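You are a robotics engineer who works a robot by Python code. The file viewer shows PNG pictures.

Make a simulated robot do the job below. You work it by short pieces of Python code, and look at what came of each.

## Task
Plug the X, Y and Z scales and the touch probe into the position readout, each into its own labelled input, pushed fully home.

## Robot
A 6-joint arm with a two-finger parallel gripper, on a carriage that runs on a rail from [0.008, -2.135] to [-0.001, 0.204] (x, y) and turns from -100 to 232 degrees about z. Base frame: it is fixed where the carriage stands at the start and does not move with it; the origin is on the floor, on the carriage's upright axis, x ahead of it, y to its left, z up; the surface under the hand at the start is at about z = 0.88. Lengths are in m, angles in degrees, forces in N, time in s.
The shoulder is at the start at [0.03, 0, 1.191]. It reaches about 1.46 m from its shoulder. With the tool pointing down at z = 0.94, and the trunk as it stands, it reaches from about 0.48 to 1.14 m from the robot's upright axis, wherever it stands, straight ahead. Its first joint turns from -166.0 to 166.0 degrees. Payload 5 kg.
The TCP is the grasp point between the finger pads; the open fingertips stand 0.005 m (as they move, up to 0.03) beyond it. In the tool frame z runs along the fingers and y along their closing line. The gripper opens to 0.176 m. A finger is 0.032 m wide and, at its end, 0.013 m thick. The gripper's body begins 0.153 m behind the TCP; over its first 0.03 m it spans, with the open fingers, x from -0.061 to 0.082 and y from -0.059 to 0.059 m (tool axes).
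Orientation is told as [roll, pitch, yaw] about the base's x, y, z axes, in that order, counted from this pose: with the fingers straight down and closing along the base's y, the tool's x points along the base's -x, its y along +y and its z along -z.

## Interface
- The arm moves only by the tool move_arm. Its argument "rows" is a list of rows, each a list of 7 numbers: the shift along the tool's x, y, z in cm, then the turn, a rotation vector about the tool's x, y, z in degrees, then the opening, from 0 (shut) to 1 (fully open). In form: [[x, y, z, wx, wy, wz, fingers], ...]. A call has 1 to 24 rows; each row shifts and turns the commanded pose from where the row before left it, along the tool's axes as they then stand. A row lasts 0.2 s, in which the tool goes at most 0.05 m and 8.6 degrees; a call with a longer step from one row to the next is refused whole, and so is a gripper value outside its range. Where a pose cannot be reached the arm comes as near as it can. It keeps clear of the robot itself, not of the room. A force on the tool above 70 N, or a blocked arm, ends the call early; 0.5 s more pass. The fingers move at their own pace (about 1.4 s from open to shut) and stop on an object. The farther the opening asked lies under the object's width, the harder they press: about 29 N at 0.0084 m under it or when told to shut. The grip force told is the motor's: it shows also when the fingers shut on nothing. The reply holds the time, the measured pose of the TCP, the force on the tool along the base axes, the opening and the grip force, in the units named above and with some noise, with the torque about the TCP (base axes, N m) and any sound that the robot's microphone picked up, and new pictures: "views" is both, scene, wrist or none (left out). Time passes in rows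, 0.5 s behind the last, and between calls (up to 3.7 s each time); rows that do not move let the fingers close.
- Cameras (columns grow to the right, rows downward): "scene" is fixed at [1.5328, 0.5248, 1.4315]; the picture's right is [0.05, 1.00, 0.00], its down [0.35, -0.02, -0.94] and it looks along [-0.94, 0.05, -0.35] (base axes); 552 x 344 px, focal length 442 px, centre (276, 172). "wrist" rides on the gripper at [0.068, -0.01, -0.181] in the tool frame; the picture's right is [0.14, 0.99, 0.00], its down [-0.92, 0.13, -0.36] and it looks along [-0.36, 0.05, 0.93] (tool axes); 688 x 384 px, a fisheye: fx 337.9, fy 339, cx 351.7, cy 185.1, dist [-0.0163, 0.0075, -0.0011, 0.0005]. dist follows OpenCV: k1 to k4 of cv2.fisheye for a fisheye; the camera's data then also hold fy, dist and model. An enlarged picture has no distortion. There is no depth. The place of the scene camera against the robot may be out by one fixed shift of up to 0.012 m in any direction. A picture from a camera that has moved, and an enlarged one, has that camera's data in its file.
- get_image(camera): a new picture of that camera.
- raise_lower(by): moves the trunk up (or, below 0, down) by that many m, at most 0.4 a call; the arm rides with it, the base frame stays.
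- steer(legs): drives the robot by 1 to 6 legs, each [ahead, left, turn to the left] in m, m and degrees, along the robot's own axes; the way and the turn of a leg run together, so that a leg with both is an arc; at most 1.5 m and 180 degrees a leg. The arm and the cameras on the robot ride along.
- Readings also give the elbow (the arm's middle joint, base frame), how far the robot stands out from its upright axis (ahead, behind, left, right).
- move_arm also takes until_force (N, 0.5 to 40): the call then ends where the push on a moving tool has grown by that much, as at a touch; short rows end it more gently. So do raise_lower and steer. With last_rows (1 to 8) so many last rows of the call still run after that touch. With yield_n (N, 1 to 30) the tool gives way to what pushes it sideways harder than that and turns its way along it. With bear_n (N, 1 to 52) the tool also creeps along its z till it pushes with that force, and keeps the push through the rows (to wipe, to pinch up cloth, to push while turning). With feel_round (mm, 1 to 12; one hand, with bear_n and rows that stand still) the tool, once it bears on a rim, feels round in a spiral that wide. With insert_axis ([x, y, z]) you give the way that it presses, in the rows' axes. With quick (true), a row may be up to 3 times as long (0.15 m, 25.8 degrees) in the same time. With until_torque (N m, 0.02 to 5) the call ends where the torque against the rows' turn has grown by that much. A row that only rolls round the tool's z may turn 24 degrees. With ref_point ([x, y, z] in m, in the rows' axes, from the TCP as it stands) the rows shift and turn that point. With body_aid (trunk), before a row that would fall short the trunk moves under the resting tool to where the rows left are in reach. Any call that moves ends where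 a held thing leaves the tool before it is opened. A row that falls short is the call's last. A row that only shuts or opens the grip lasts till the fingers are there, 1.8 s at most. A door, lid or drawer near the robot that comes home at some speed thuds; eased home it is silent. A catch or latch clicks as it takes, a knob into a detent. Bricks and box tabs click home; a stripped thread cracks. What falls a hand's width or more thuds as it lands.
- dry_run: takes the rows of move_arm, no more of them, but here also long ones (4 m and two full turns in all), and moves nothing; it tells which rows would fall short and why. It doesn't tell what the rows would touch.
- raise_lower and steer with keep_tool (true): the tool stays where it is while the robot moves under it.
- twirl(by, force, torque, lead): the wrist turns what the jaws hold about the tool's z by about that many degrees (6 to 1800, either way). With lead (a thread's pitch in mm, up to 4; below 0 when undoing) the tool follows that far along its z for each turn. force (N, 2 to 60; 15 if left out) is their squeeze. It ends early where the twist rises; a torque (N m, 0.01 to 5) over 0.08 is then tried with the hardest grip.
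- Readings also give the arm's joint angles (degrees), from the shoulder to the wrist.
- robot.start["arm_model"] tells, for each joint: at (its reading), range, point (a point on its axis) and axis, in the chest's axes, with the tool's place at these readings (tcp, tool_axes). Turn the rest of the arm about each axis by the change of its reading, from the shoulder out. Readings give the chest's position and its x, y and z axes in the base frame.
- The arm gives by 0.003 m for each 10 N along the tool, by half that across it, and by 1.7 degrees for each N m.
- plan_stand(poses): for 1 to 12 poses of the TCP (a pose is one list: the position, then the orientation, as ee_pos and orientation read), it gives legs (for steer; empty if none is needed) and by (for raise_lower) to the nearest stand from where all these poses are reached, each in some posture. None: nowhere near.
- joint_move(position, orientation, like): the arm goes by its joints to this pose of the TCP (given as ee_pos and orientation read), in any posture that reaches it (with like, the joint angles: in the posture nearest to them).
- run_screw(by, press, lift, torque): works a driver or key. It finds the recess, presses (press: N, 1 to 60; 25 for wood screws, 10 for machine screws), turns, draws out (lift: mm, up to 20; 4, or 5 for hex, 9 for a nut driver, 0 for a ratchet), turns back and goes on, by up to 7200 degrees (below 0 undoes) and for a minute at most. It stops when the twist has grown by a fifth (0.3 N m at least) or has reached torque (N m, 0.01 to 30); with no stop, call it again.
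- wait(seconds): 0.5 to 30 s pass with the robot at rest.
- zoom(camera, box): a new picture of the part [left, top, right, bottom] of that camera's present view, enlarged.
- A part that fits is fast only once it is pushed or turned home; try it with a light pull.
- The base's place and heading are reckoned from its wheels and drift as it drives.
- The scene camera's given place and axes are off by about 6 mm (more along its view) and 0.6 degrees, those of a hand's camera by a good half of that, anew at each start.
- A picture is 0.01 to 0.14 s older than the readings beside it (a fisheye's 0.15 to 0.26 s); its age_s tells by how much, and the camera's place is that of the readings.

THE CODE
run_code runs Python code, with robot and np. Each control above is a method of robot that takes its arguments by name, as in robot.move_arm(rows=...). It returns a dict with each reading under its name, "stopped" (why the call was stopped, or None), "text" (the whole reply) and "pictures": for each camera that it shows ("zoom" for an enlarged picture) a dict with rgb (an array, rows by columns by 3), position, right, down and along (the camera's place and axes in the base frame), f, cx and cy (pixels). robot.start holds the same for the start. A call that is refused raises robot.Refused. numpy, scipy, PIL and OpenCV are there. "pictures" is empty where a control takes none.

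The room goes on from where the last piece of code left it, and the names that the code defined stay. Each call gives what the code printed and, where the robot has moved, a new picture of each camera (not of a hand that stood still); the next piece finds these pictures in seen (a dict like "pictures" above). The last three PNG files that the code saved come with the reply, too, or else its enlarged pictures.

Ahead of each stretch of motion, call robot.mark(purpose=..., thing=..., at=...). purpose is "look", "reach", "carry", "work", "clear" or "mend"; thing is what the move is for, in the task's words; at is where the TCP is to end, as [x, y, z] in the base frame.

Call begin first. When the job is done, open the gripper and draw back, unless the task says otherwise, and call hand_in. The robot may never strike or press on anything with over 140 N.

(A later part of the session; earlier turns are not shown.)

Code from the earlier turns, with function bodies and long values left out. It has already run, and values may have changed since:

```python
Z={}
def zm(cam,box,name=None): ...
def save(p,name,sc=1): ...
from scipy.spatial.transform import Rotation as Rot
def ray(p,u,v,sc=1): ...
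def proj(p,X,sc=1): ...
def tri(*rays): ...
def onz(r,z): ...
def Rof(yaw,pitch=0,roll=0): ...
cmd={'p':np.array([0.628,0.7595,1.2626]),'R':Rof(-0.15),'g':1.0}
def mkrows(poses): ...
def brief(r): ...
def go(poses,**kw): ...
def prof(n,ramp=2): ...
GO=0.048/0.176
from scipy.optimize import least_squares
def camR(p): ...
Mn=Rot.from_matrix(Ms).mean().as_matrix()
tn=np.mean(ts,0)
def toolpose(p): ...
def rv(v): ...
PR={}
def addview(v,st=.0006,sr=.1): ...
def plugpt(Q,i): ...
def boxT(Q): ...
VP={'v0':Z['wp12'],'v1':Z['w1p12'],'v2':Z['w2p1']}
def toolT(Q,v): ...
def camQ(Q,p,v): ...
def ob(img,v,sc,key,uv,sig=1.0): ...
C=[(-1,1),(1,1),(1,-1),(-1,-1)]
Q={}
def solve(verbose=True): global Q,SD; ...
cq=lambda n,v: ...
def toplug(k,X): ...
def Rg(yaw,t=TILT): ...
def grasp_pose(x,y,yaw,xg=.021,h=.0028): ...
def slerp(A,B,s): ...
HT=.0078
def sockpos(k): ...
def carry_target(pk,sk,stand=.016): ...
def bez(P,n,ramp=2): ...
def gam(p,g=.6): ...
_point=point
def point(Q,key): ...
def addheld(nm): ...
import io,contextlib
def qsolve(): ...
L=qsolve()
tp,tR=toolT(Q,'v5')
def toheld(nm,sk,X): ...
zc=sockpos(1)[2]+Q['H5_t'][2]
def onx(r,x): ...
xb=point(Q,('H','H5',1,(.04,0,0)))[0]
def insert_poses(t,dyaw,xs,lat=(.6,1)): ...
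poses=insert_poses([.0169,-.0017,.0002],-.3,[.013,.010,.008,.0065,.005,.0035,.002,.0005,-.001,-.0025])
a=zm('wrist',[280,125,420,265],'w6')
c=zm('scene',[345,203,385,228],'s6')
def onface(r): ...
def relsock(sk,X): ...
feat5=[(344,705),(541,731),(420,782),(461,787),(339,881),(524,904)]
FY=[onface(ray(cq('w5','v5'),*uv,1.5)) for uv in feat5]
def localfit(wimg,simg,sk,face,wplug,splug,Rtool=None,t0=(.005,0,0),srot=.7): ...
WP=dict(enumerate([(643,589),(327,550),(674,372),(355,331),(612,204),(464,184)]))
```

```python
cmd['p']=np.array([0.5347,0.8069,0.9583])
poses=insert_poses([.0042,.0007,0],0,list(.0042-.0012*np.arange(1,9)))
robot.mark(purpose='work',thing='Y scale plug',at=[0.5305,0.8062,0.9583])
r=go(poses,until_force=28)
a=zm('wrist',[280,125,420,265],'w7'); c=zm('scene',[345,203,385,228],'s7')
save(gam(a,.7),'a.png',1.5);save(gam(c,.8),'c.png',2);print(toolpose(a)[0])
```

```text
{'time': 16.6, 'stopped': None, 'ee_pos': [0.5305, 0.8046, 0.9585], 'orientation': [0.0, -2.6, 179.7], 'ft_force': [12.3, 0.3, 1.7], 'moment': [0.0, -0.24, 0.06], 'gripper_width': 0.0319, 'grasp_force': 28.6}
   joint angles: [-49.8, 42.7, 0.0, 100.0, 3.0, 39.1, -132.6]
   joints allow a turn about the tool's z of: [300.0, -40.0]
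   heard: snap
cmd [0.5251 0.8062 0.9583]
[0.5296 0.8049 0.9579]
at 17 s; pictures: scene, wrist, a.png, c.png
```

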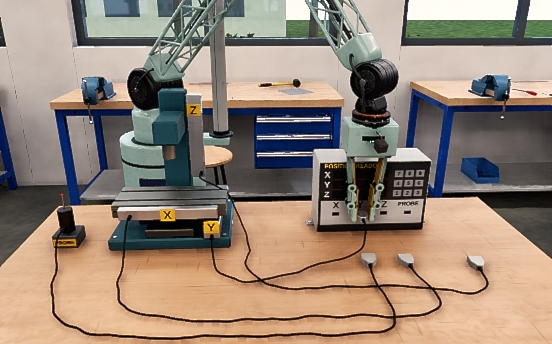

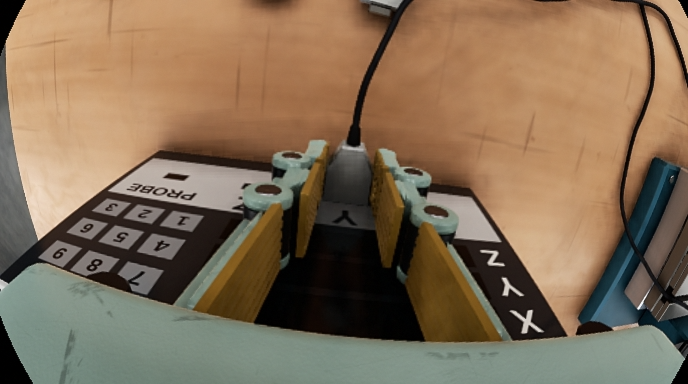

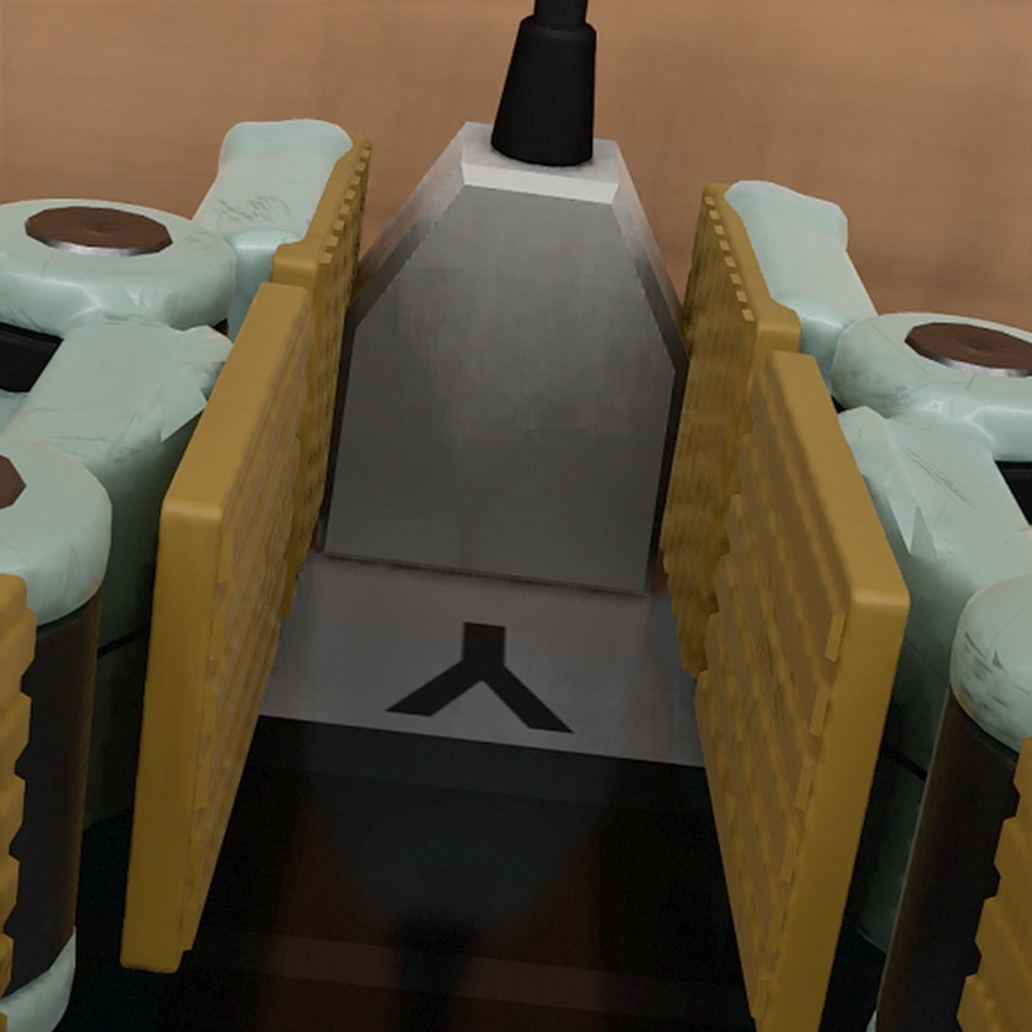

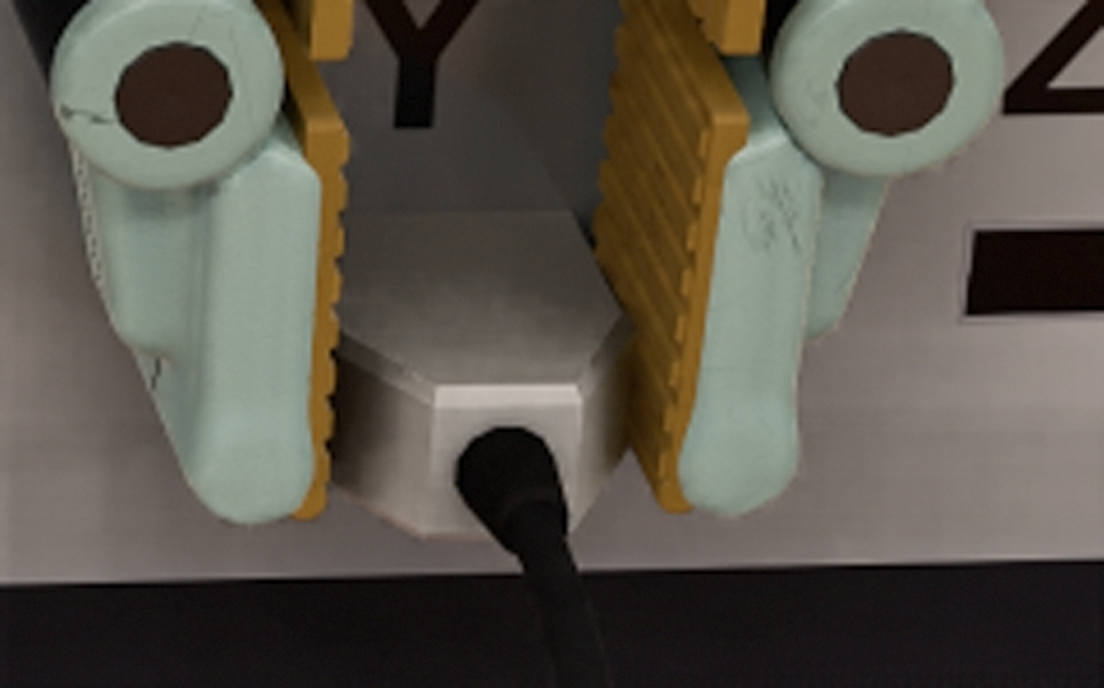

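```python
res=localfit('w7','s7',1,list(zip(FY[2:],[(464,622),(506,626),(385,711),(574,734)])),WP,dict(zip((1,3,4,5),[(568,210),(622,308),(437,386),(575,383)])))
robot.mark(purpose='work',thing='Y scale plug',at=[0.5305,0.8055,0.9583])
p0=cmd['p'].copy()
r=go([(p0+[d,0,0],cmd['R'],0.0) for d in(.0015,.0027,.0027,.0027)])
```

```text
rms 0.91 tool [0.5306 0.8048 0.9592] plug mm [-0.33  0.05  0.19] [0.16 0.12 0.23] rot [ 0.44 -0.69 -0.29] [0.42 0.31 0.17]
{'time': 17.5, 'stopped': None, 'ee_pos': [0.5305, 0.8047, 0.9584], 'orientation': [0.2, -2.8, 179.8], 'ft_force': [7.3, -1.3, 1.3], 'moment': [-0.04, -0.12, 0.1], 'gripper_width': 0.0319, 'grasp_force': 28.5}
   mean force: [7.13, -1.23, 1.22]
   joint angles: [-49.7, 42.8, 0.0, 99.7, 3.2, 39.5, -132.8]
   joints allow a turn about the tool's z of: [300.0, -40.0]
cmd [0.5278 0.8062 0.9583]
at 18 s; pictures: scene, wrist
```

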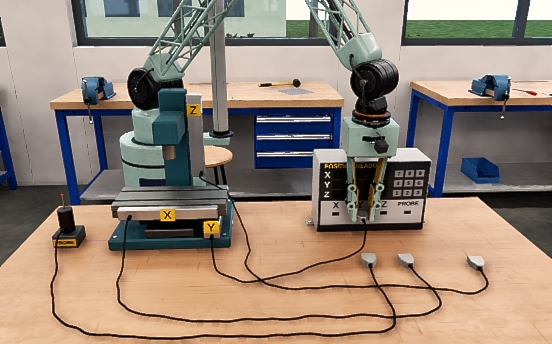

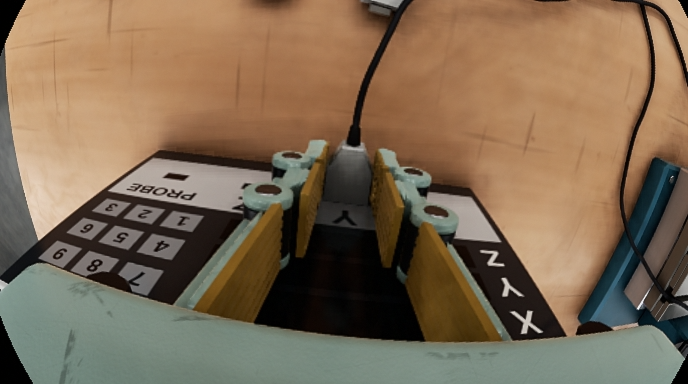

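```python
p0=cmd['p'].copy()
r=go([(p0+[d,-.0006*d/.0052,0],cmd['R'],0.0) for d in(.002,.004,.0052,.0052,.0052)])
a=zm('wrist',[280,125,420,265],'w8');save(gam(a,.7),'a.png',1.5)
c=zm('scene',[300,205,440,300],'s8');save(c,'c.png',2)
b=zm('wrist',[330,0,450,60],'w8b');save(b,'b.png',1.5)
```

```text
{'time': 18.6, 'stopped': None, 'ee_pos': [0.5308, 0.8047, 0.9581], 'orientation': [0.2, -3.4, 179.8], 'ft_force': [-7.6, 1.0, 0.3], 'moment': [0.02, 0.18, 0.03], 'gripper_width': 0.0319, 'grasp_force': 28.3}
   mean force: [-6.2, 0.77, 0.5]
   joint angles: [-49.5, 43.0, 0.0, 99.3, 3.8, 40.2, -133.5]
   joints allow a turn about the tool's z of: [300.0, -40.0]
cmd [0.533  0.8056 0.9583]
at 19 s; pictures: scene, wrist, a.png, c.png, b.png
```

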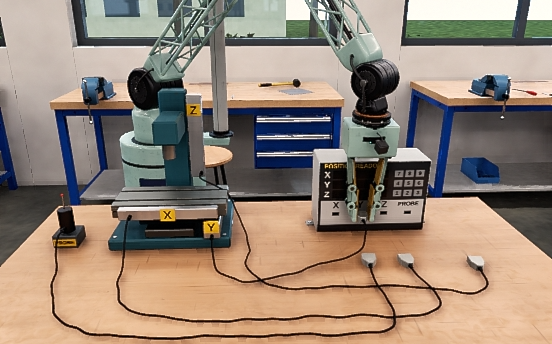

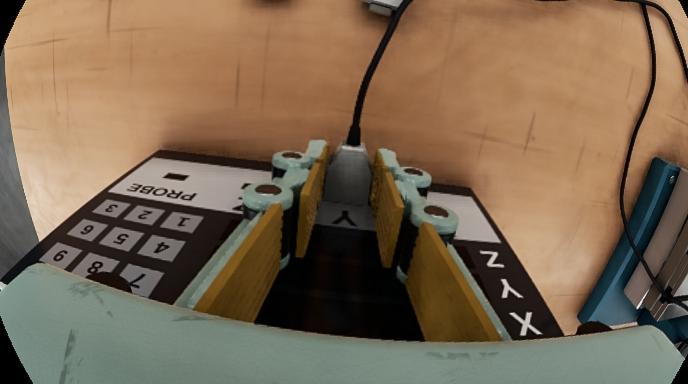

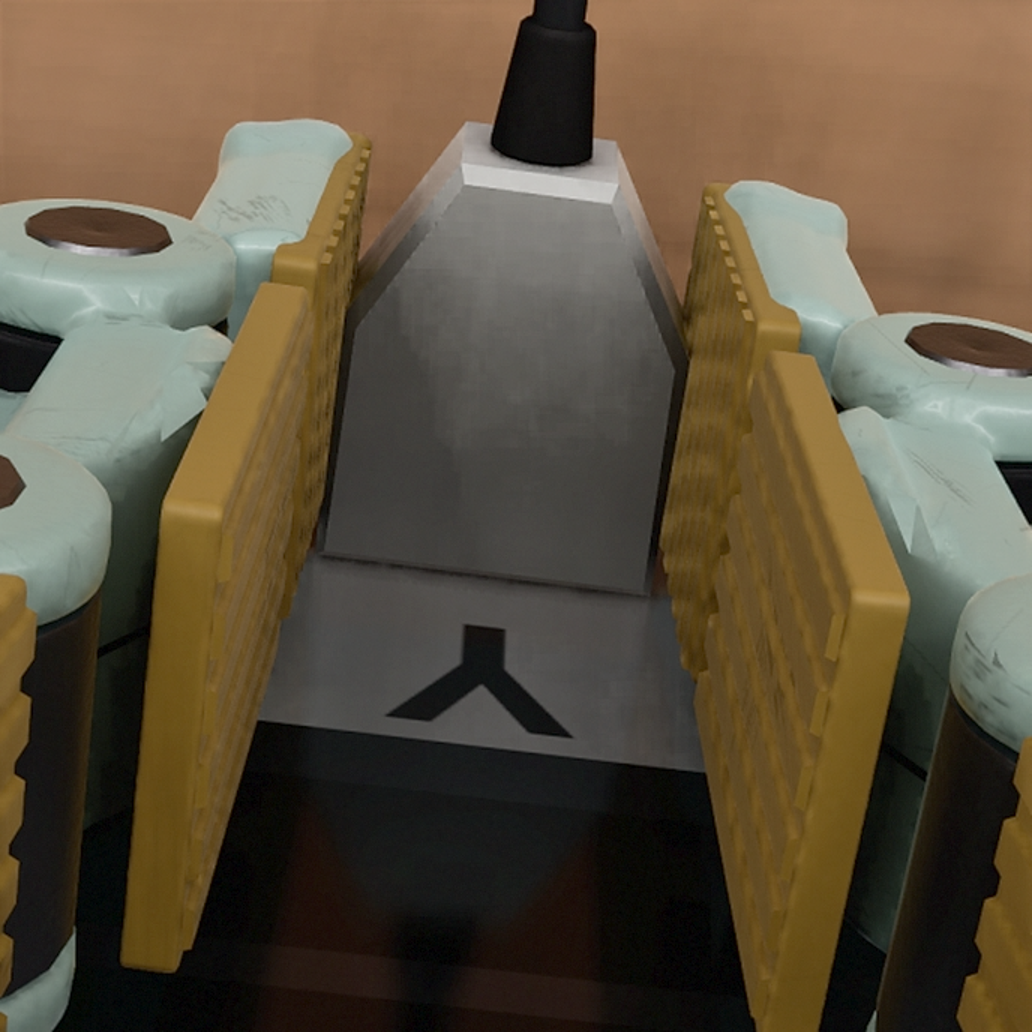

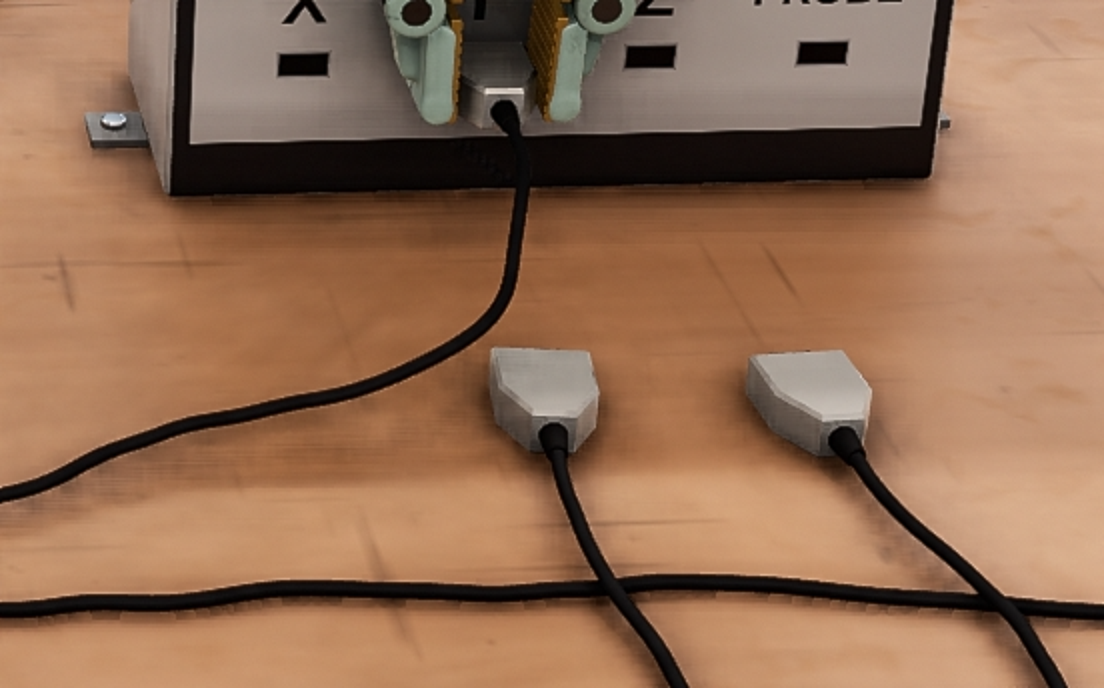

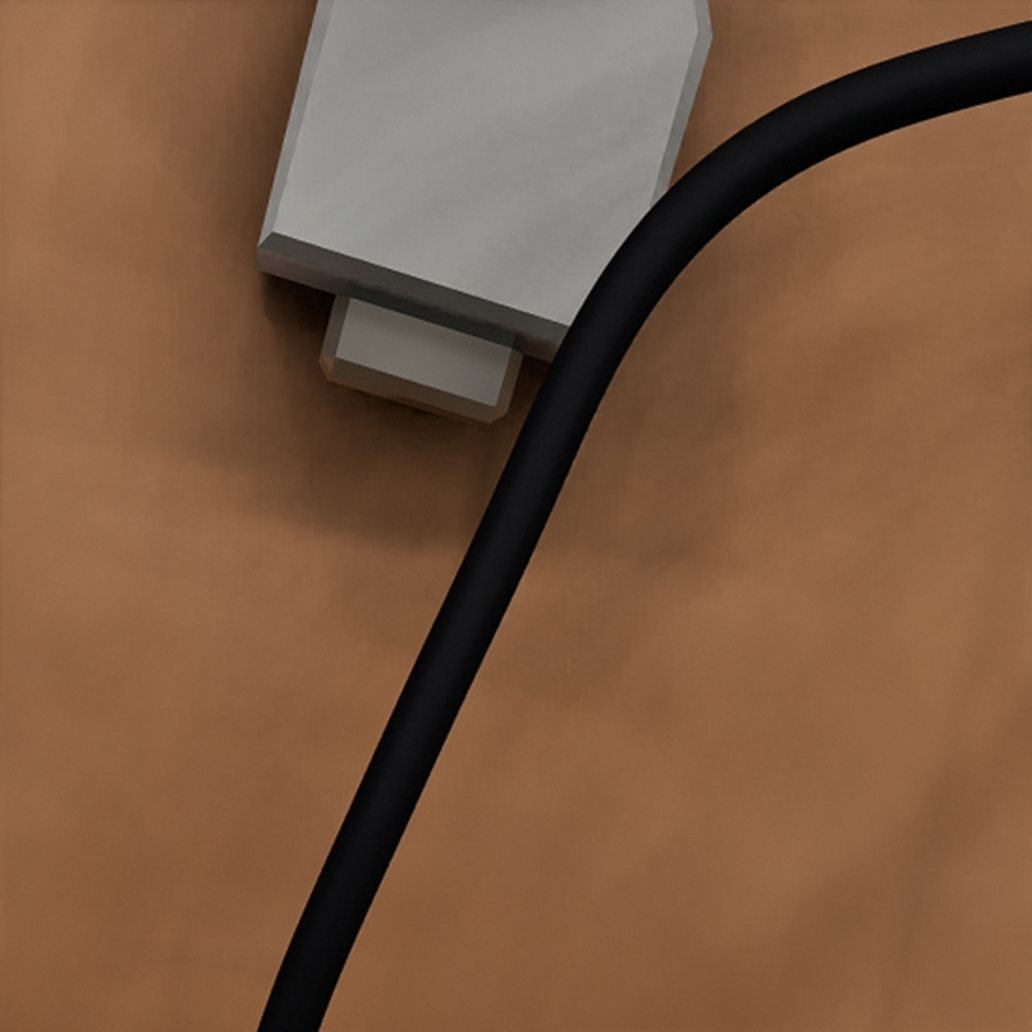

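```python
def dens(pl,n=400):
    pl=np.array(pl,float);L=np.r_[0,np.cumsum(np.linalg.norm(np.diff(pl,axis=0),axis=1))];s=np.linspace(0,L[-1],n)
    return np.stack([np.interp(s,L,pl[:,j]) for j in range(pl.shape[1])],1)
def curve3d(ca,pa,sa,cb,pb,sb):
    out=[];D=dens(pb)
    for uv in pa:
        ra=ray(ca,*uv,sa);best=min((tri(ra,ray(cb,*q,sb)) for q in D),key=lambda t:t[1][0]+(1e3 if not .87<t[0][2]<1.0 else 0));out.append(best[0]);print(uv,*best)
    return np.array(out)
sl=[(515,135),(522,170),(519,210),(513,255),(507,290),(495,313),(475,333),(440,355),(400,374),(360,389),(300,402),(240,413),(190,423),(140,440),(90,461),(40,484),(0,496)]
YL=curve3d(cq('w8b','w'),[(290,1025),(380,800),(470,600),(560,400),(600,325),(660,235),(740,165),(830,115),(930,80),(1028,56)],1.5,cq('s8','s'),sl,2)
for X in YL: print(toplug(2,X))
print(onz(ray(cq('w8b','w'),274,231,1.5),Q['ztop'][0]),point(Q,('P',2,1)))
for i,uv in enumerate([(497,348),(588,351),(504,388),(595,391),(534,413),(576,415)]): print(onz(ray(cq('s8','s'),*uv,2),Q['ztop'][0])-point(Q,('P',2,i)))
```

```text
(290, 1025) [0.5853 0.8025 0.9302] [0.02, 0.02]
(380, 800) [0.6026 0.7976 0.9225] [0.0, 0.0]
(470, 600) [0.618  0.7925 0.9163] [0.0, 0.0]
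(560, 400) [0.6321 0.7887 0.9235] [0.21, 0.21]
(600, 325) [0.637  0.7872 0.9263] [0.08, 0.08]
(660, 235) [0.6399 0.7871 0.9487] [0.01, 0.01]
(740, 165) [0.6416 0.7853 0.965 ] [0.04, 0.04]
(830, 115) [0.6555 0.7704 0.908 ] [0.02, 0.02]
(930, 80) [0.6592 0.7627 0.9055] [0.02, 0.02]
(1028, 56) [0.6623 0.7551 0.9032] [0.04, 0.04]
[-57.7106  -2.5023  34.9753]
[-39.9386  -5.0064  27.2405]
[-23.9318  -7.9394  21.0415]
[-9.4959 -9.7967 28.2085]
[ -4.4058 -10.6449  31.0069]
[ -1.5486 -10.3656  53.3967]
[  0.3593 -11.8941  69.6903]
[ 16.1694 -24.8272  12.7542]
[ 20.9225 -31.8548  10.2668]
[ 24.9844 -39.0526   7.9035]
[0.6438 0.8119 0.8953] [0.646  0.8116 0.8953]
[0.0003 0.0004 0.    ]
[-0.0004  0.0006  0.    ]
[ 0.0027 -0.0001  0.    ]
[ 0.0019 -0.0006  0.    ]
[ 0.0019 -0.0004  0.    ]
[ 0.002  -0.0001  0.    ]
at 19 s; pictures: none, as the robot has not moved
```

```python
import cv2
def shift(a,b):
    A=cv2.cvtColor(a['rgb'],cv2.COLOR_RGB2GRAY).astype(np.float32);B=cv2.cvtColor(b['rgb'],cv2.COLOR_RGB2GRAY).astype(np.float32)
    return cv2.phaseCorrelate(cv2.GaussianBlur(A,(0,0),1),cv2.GaussianBlur(B,(0,0),1))[0],float((np.abs(A/A.mean()-B/B.mean())>.25).mean())
sh=shift(Z['sp3'],zm('scene',[385,240,445,278]));print(sh);assert sh[1]<.002
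cmd['p']=cmd['p']+[0,-.0012,0]
p0=cmd['p']+[-.0025,0,0];Ra=cmd['R'].copy()
robot.mark(purpose='clear',thing='Y scale plug',at=p0.tolist())
r=go([(p0,Ra,0.0),(p0,Ra,GO)])
x,y,a=Q['P3'];pg,Rgp=grasp_pose(x,y,a*100)
B,ss=bez([p0,p0+[.005,0,.05],p0+[.03,0,.05],pg+[0,0,.09],pg+[0,0,.05],pg],13,3);print(B)
robot.mark(purpose='reach',thing='X scale plug',at=pg.tolist())
r=go([(q,slerp(Ra,Rgp,np.clip((s-.2)/.5,0,1)),GO) for q,s in zip(B,ss)])
a=zm('wrist',[280,125,420,265],'w9'); c=zm('scene',[340,200,460,280],'s9')
save(a,'a.png',1.5);save(c,'c.png',2);print(toolpose(a)[0])
```

```text
((-0.004211901180553923, 0.0031703941638170363), 3.686383552409842e-05)
{'time': 19.5, 'stopped': None, 'ee_pos': [0.5323, 0.8049, 0.9585], 'orientation': [0.2, -3.0, 179.7], 'ft_force': [-1.2, 0.1, 0.6], 'moment': [0.01, 0.01, 0.01], 'gripper_width': 0.048, 'grasp_force': 0.0}
   joint angles: [-49.6, 42.9, 0.0, 99.5, 3.3, 39.7, -133.0]
   joints allow a turn about the tool's z of: [300.0, -40.0]
cmd [0.5305 0.8044 0.9583]
[[0.5312 0.8044 0.9641]
 [0.5341 0.8047 0.9755]
 [0.5441 0.8078 0.9894]
 [0.564  0.8167 0.9975]
 [0.5848 0.8276 0.9986]
 [0.605  0.8393 0.996 ]
 [0.6245 0.8511 0.9904]
 [0.6428 0.8626 0.9813]
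 [0.6584 0.8727 0.9671]
 [0.6684 0.8793 0.9471]
 [0.6711 0.8812 0.9298]
 [0.6714 0.8814 0.9181]
 [0.6715 0.8815 0.9122]]
{'time': 22.6, 'stopped': None, 'ee_pos': [0.6723, 0.8796, 0.9116], 'orientation': [0.1, -3.0, -177.1], 'ft_force': [0.1, -0.2, 0.7], 'moment': [0.04, -0.01, 0.02], 'gripper_width': 0.048, 'grasp_force': 0.0}
   joint angles: [-46.1, 56.0, 0.0, 74.8, 2.6, 51.6, -138.6]
   joints allow a turn about the tool's z of: [310.0, -30.0]
cmd [0.6715 0.8815 0.9122]
[0.6712 0.8799 0.9114]
at 23 s; pictures: scene, wrist, a.png, c.png
```

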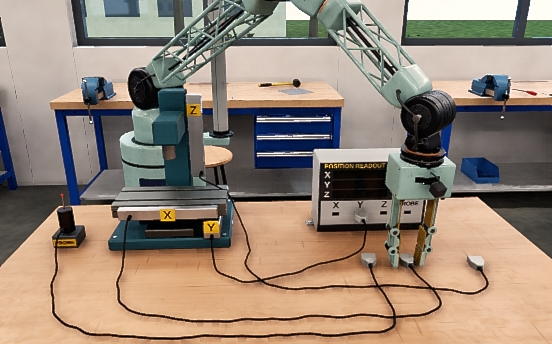

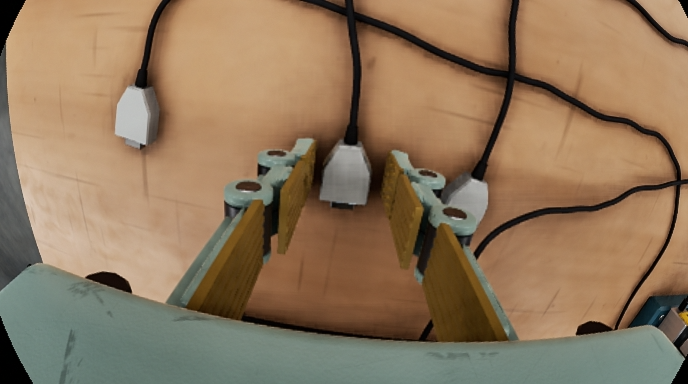

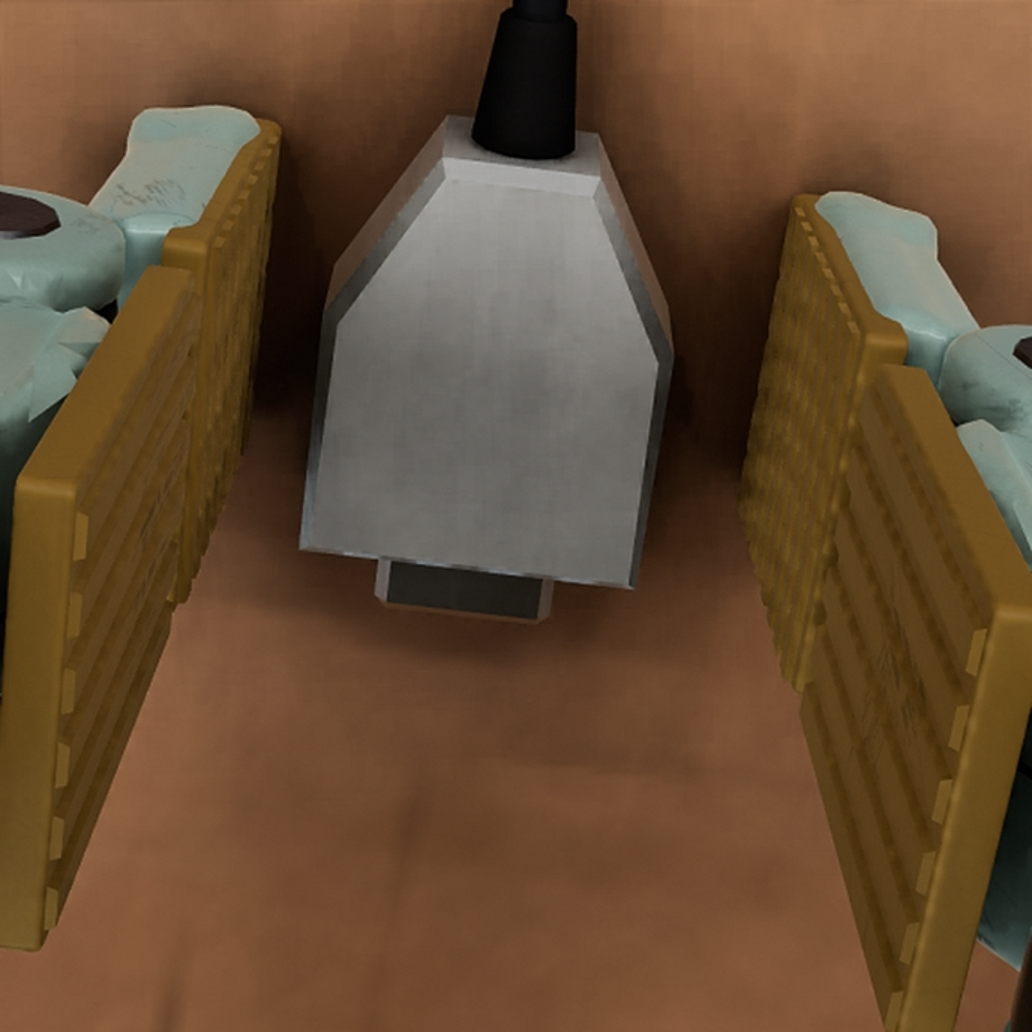

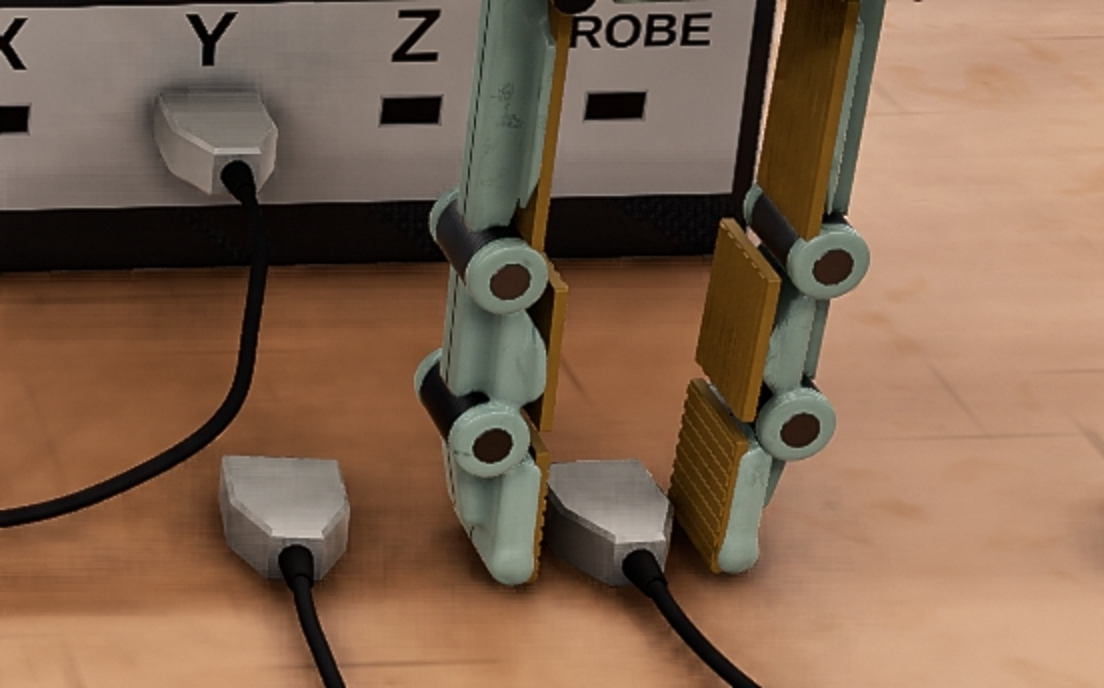

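```python
b=zm('wrist',[95,65,185,160],'w9p4');save(b,'b.png',1.5)
r=go([(cmd['p'],cmd['R'],0.0)])
a=zm('wrist',[280,125,420,265],'w10');save(a,'a.png',1.5)
c=zm('wrist',[410,150,620,345],'w10c');save(c,'c.png',1.5)
```

```text
{'time': 23.1, 'stopped': None, 'ee_pos': [0.6722, 0.8796, 0.9115], 'orientation': [0.1, -3.0, -177.1], 'ft_force': [0.3, 0.3, -0.5], 'moment': [-0.01, -0.01, 0.02], 'gripper_width': 0.0319, 'grasp_force': 28.1}
   mean force: [0.33, 0.49, -0.13]
   joint angles: [-46.1, 56.0, 0.0, 74.8, 2.6, 51.5, -138.6]
   joints allow a turn about the tool's z of: [310.0, -30.0]
cmd [0.6715 0.8815 0.9122]
at 23 s; pictures: scene, wrist, b.png, a.png, c.png
```

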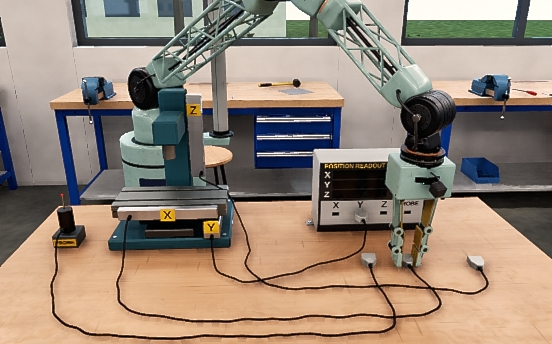

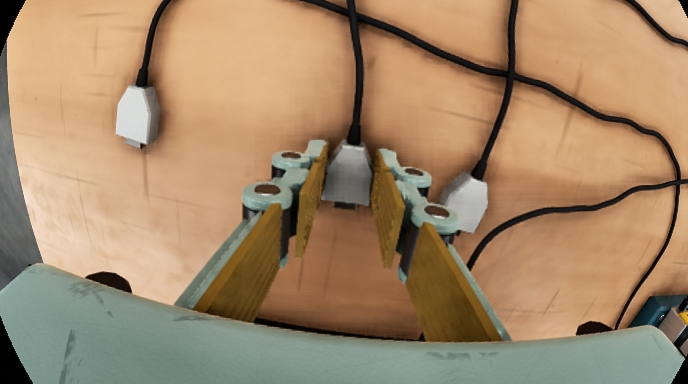

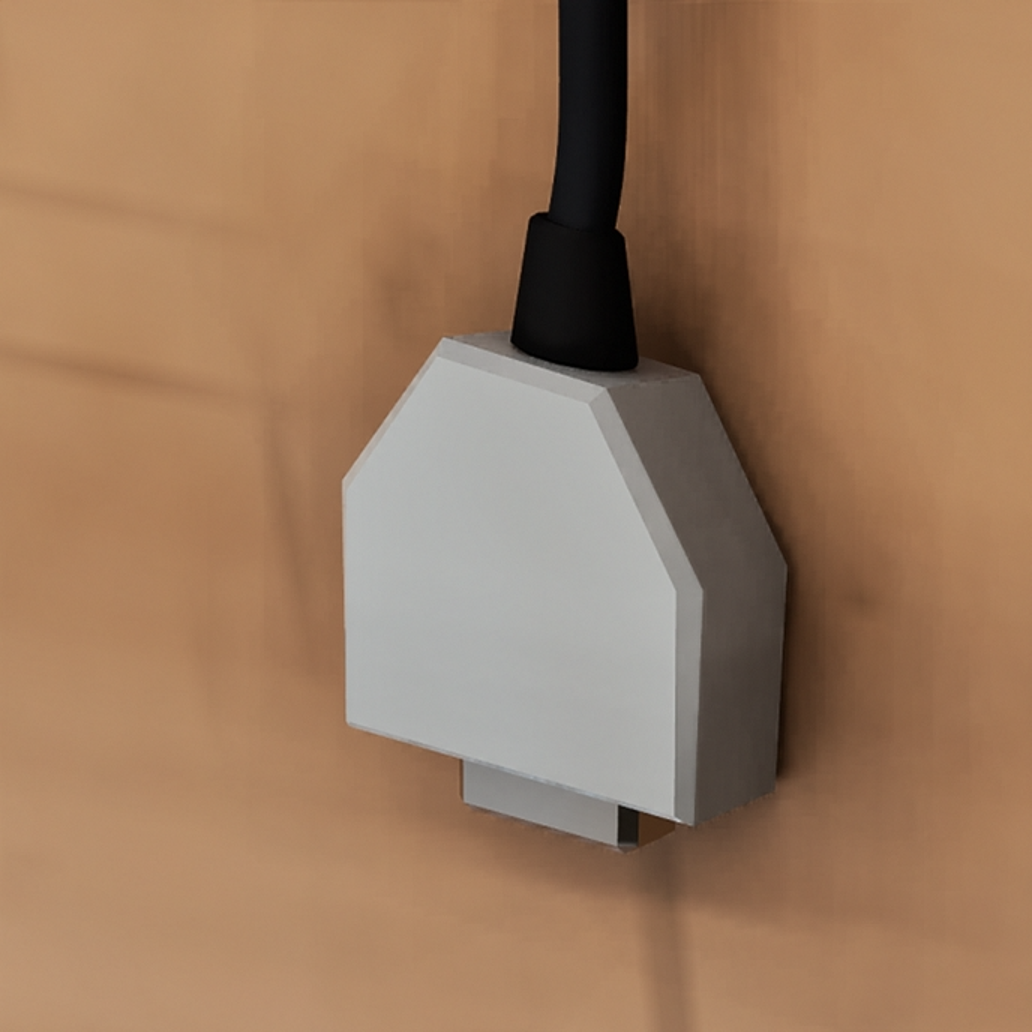

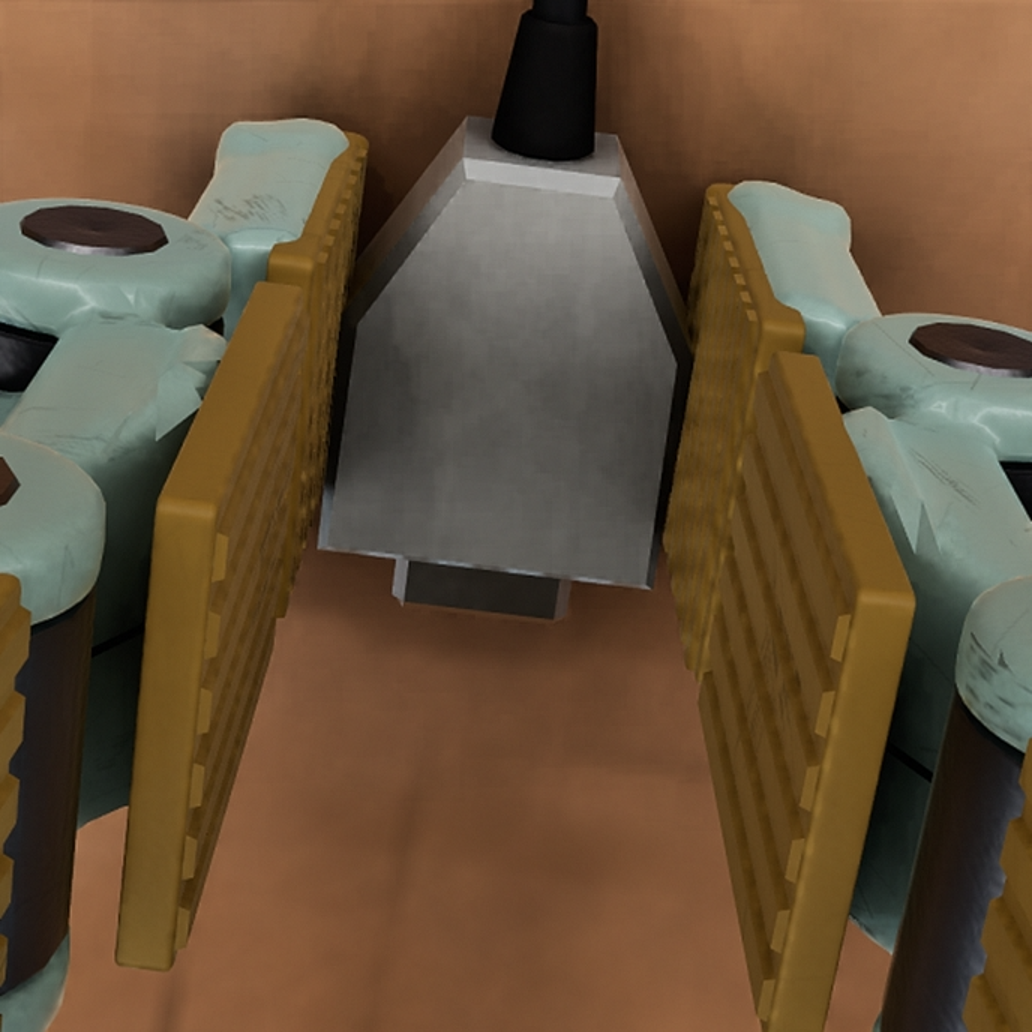

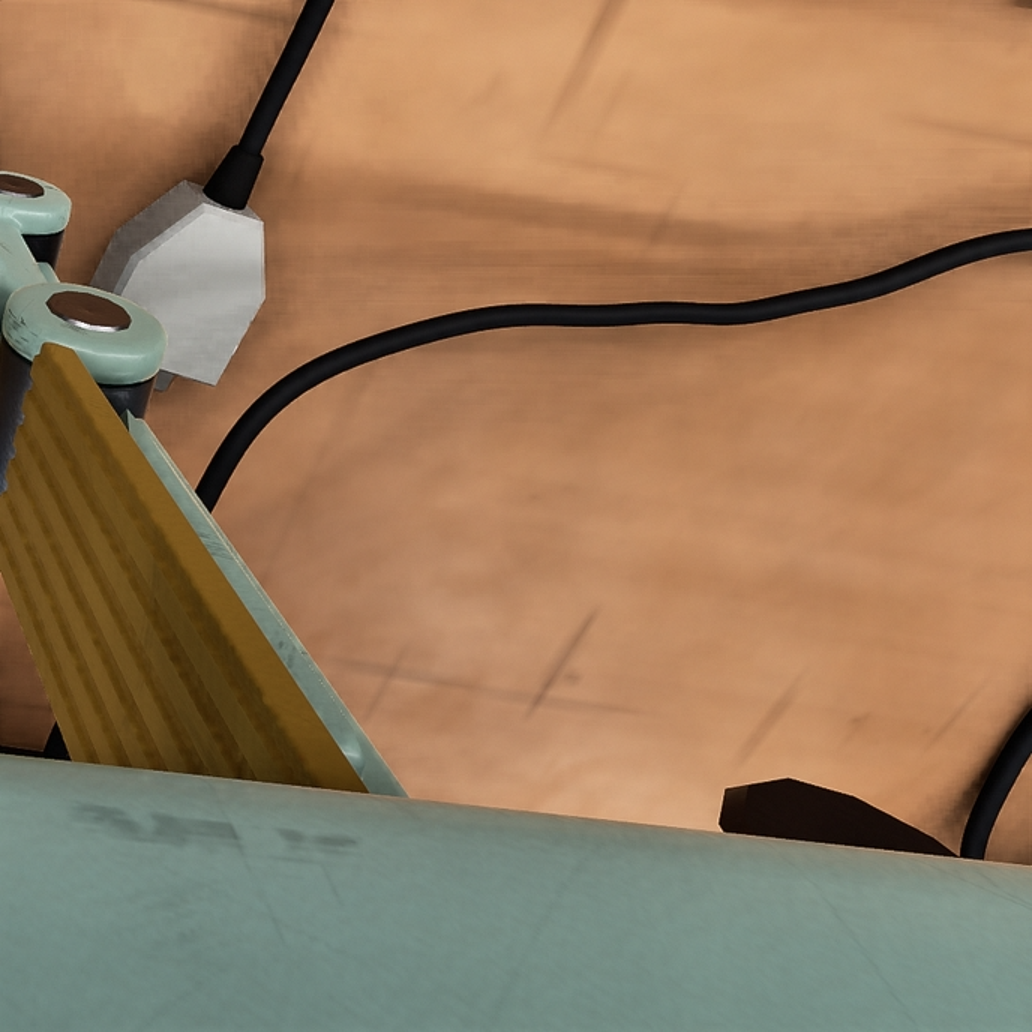

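```python
VP['v9']=Z['w9'];addview('v9')
for i,uv in enumerate([(627,585),(309,546),(658,365),(337,324),(594,197),(445,178)]): ob('w9','v9',1.5,('P',3,i),uv,1.3)
for i,uv in enumerate([(674,815),(346,720),(675,590),(345,490),(588,404),(436,356)]): ob('w9p4','v9',1.5,('P',4,i),uv,1.3)
qsolve();print(toolT(Q,'v9')[0],Q['P4'],Q['box'],Q['ztop'],Rot.from_matrix(toolT(Q,'v9')[1]@cmd['R'].T).as_rotvec(degrees=True))
cmd['p']=cmd['p']+[0,-.001,0]
def pre_target(sk,stand=.015):
    S0=sockpos(sk);return np.array([S0[0]+.0222+stand,S0[1],cmd['p'][2]+S0[2]-(Q['ztop'][0]-HT)]),Rg(0.1)
pt,Rt=pre_target(0);p0,Ra=cmd['p'].copy(),cmd['R'].copy()
B,ss=bez([p0,p0+[0,0,.07],[.67,.78,.975],[.66,.70,.968],[.60,pt[1]-.004,pt[2]],pt],14);print(B)
robot.mark(purpose='carry',thing='X scale plug',at=pt.tolist())
r=go([(q,slerp(Ra,Rt,s),0.0) for q,s in zip(B,ss)])
a=zm('wrist',[280,125,420,265],'w11'); c=zm('scene',[321,205,361,230],'s11');b=zm('scene',[290,205,450,340],'s11b')
save(gam(a,.7),'a.png',1.5);save(b,'b.png',2);save(gam(c,.8),'c.png',2);print(toolpose(a)[0])
```

```text
rms 1.0410753480731747
[0.6713 0.8798 0.9114] [ 0.6674  1.0425 -0.0757] [0.5079 0.8367 0.9343 0.0029] [0.8953] [-0.0702  0.0579 -0.3396]
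[[0.6714 0.88   0.9196]
 [0.6714 0.8757 0.9337]
 [0.6708 0.8612 0.9502]
 [0.6694 0.8415 0.9602]
 [0.667  0.8202 0.9658]
 [0.6632 0.7985 0.9686]
 [0.6571 0.7772 0.9693]
 [0.6474 0.7573 0.9684]
 [0.6321 0.7416 0.9661]
 [0.6115 0.7344 0.9632]
 [0.5895 0.7346 0.961 ]
 [0.5676 0.738  0.9595]
 [0.553  0.7403 0.9591]
 [0.5456 0.741  0.959 ]]
{'time': 26.4, 'stopped': None, 'ee_pos': [0.5466, 0.7422, 0.9578], 'orientation': [0.1, -3.0, 179.9], 'ft_force': [-0.2, -0.3, 1.3], 'moment': [-0.04, 0.03, 0.02], 'gripper_width': 0.0319, 'grasp_force': 28.3}
   joint angles: [-45.7, 40.8, 0.0, 104.7, 3.3, 36.8, -137.2]
   joints allow a turn about the tool's z of: [310.0, -30.0]
cmd [0.5456 0.741  0.959 ]
[0.5459 0.7428 0.9573]
at 26 s; pictures: scene, wrist, a.png, b.png, c.png
```

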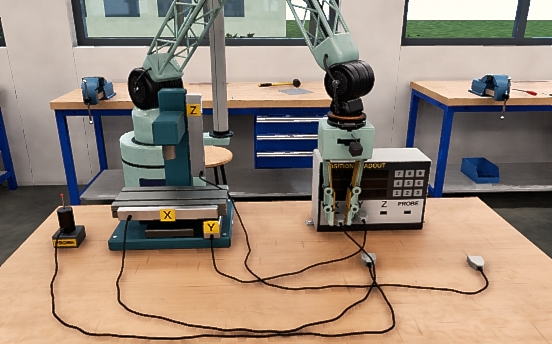

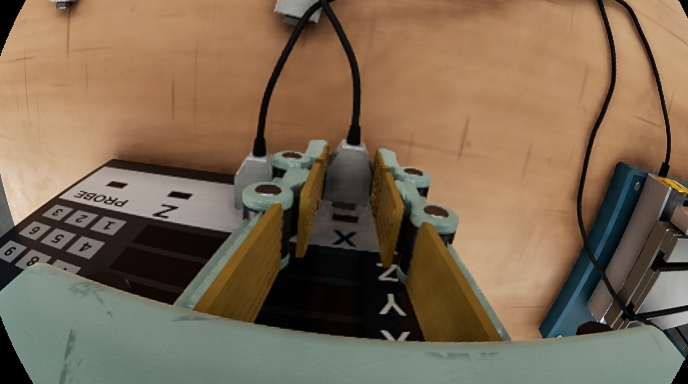

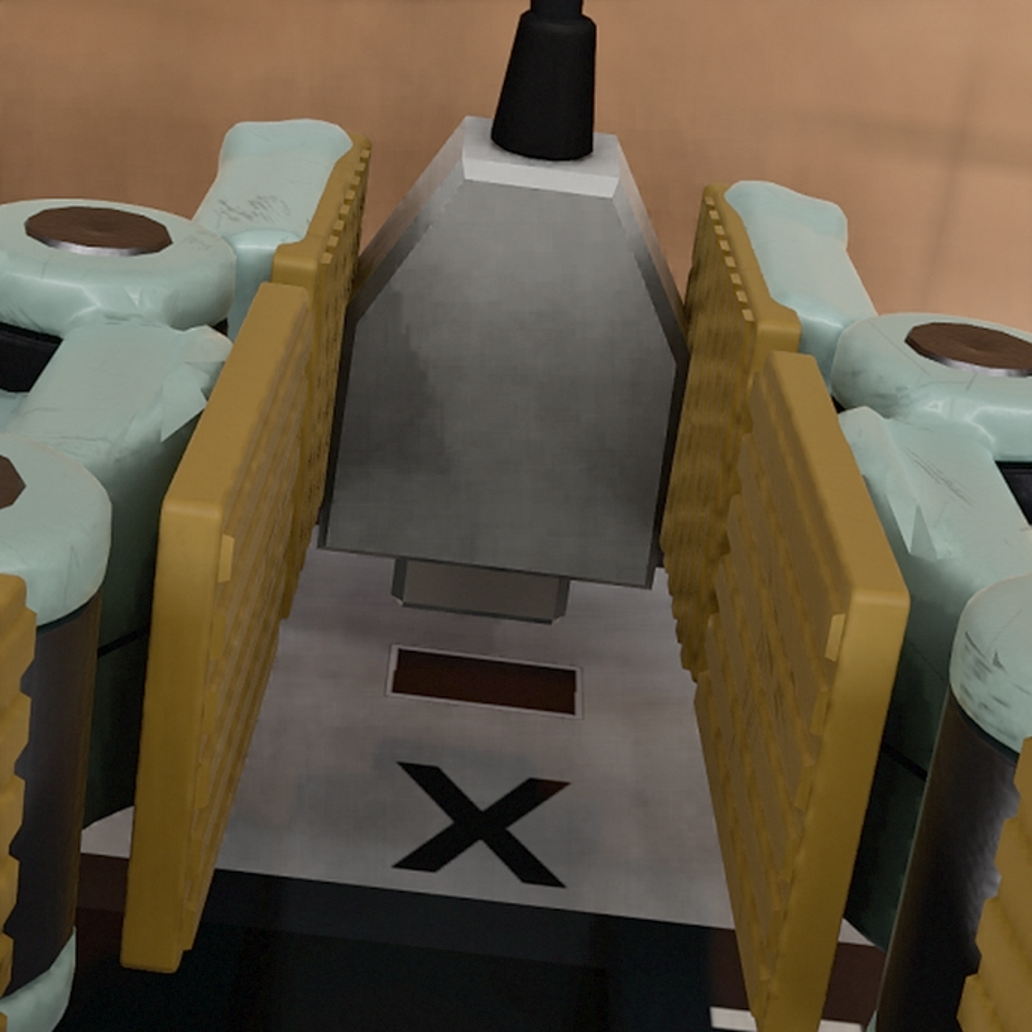

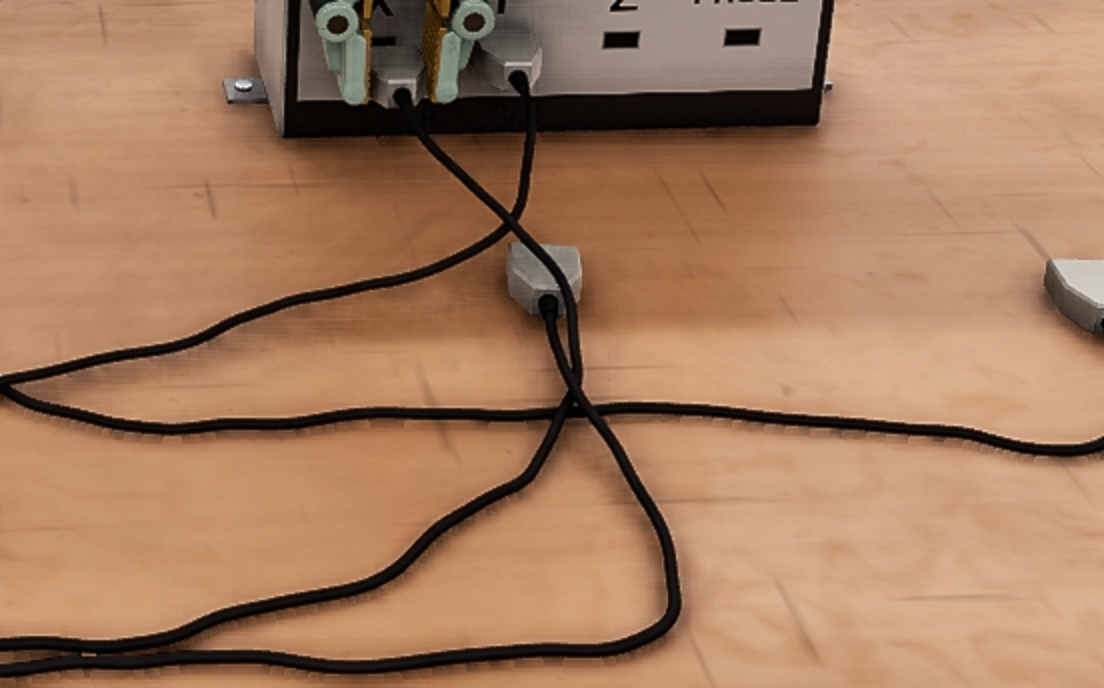

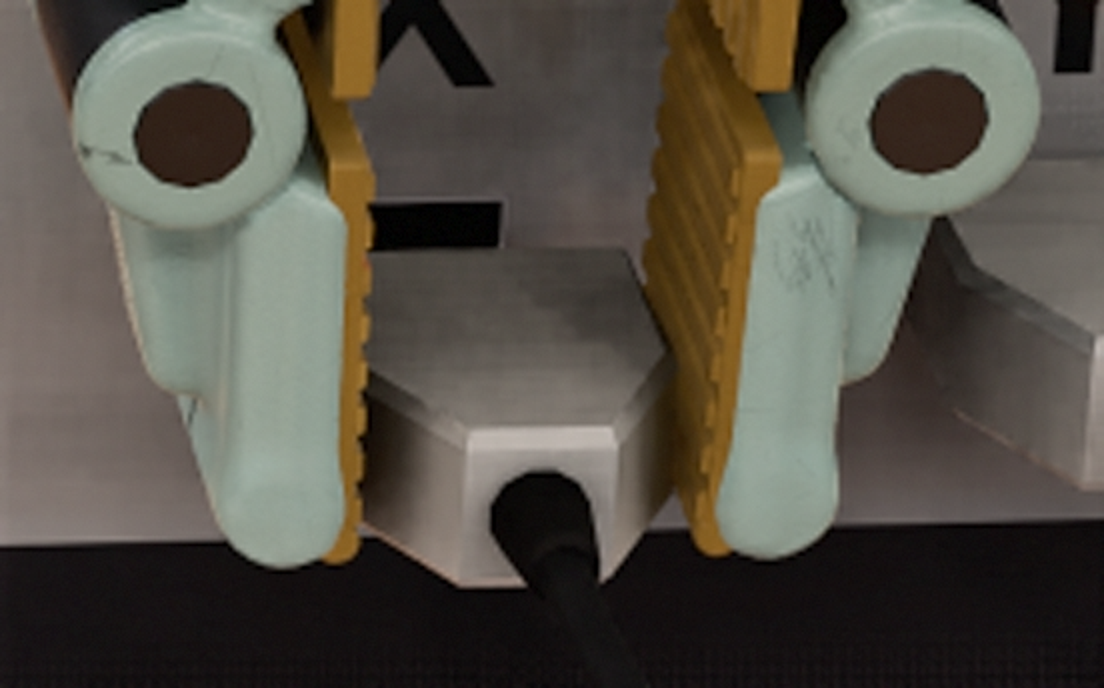

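```python
def sockface(k,pts): return [(point(Q,('S',k,*c)),uv) for c,uv in zip(C,pts)]
WP=dict(enumerate([(644,584),(327,545),(675,367),(356,325),(612,198),(464,178)]))
res=localfit('w11','s11',0,sockface(0,[(576,715),(391,691),(398,648),(576,671)]),WP,dict(zip((1,3,4,5),[(623,247),(666,350),(470,430),(612,427)])),t0=(.015,0,0))
res5=localfit('w5','s5b',1,sockface(1,[(535,727),(349,703),(358,657),(537,681)]),dict(enumerate([(643,589),(327,550),(674,372),(355,331),(612,204),(464,184)])),dict(zip((1,3,4,5),[(598,234),(657,336),(471,417),(611,414)])))
```

```text
rms 0.94 tool [0.5465 0.7432 0.9589] plug mm [15.63  2.05 -0.05] [0.19 0.12 0.24] rot [ 0.02 -0.22 -0.02] [0.42 0.31 0.17]
rms 0.86 tool [0.5482 0.8034 0.9594] plug mm [17.12 -1.65  0.39] [0.19 0.12 0.24] rot [ 0.26 -0.31  0.41] [0.42 0.31 0.17]
at 26 s; pictures: none, as the robot has not moved
```

```python
XS=[.0125,.0098,.0078,.006,.004,.002,0,-.002,-.004,-.0057,-.007]
poses=insert_poses([.0156,.0021,-.0002],-.1,XS)
home=poses[6][0].copy()
robot.mark(purpose='work',thing='X scale plug',at=home.tolist())
r=go(poses,until_force=26)
a=zm('wrist',[280,125,420,265],'w12'); c=zm('scene',[321,203,361,228],'s12')
save(gam(a,.7),'a.png',1.5);save(gam(c,.8),'c.png',2);print(toolpose(a)[0],home)
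```

```text
{'time': 29.0, 'stopped': None, 'ee_pos': [0.5296, 0.741, 0.9588], 'orientation': [0.0, -2.3, 179.8], 'ft_force': [23.0, 0.0, -3.2], 'moment': [-0.03, -0.44, 0.01], 'gripper_width': 0.0319, 'grasp_force': 29.0}
   joint angles: [-46.8, 39.7, 0.0, 107.2, 2.7, 34.5, -135.5]
   joints allow a turn about the tool's z of: [310.0, -30.0]
   heard: snap
cmd [0.523  0.7388 0.9592]
[0.5299 0.741  0.9582] [0.53   0.7388 0.9592]
at 29 s; pictures: scene, wrist, a.png, c.png
```

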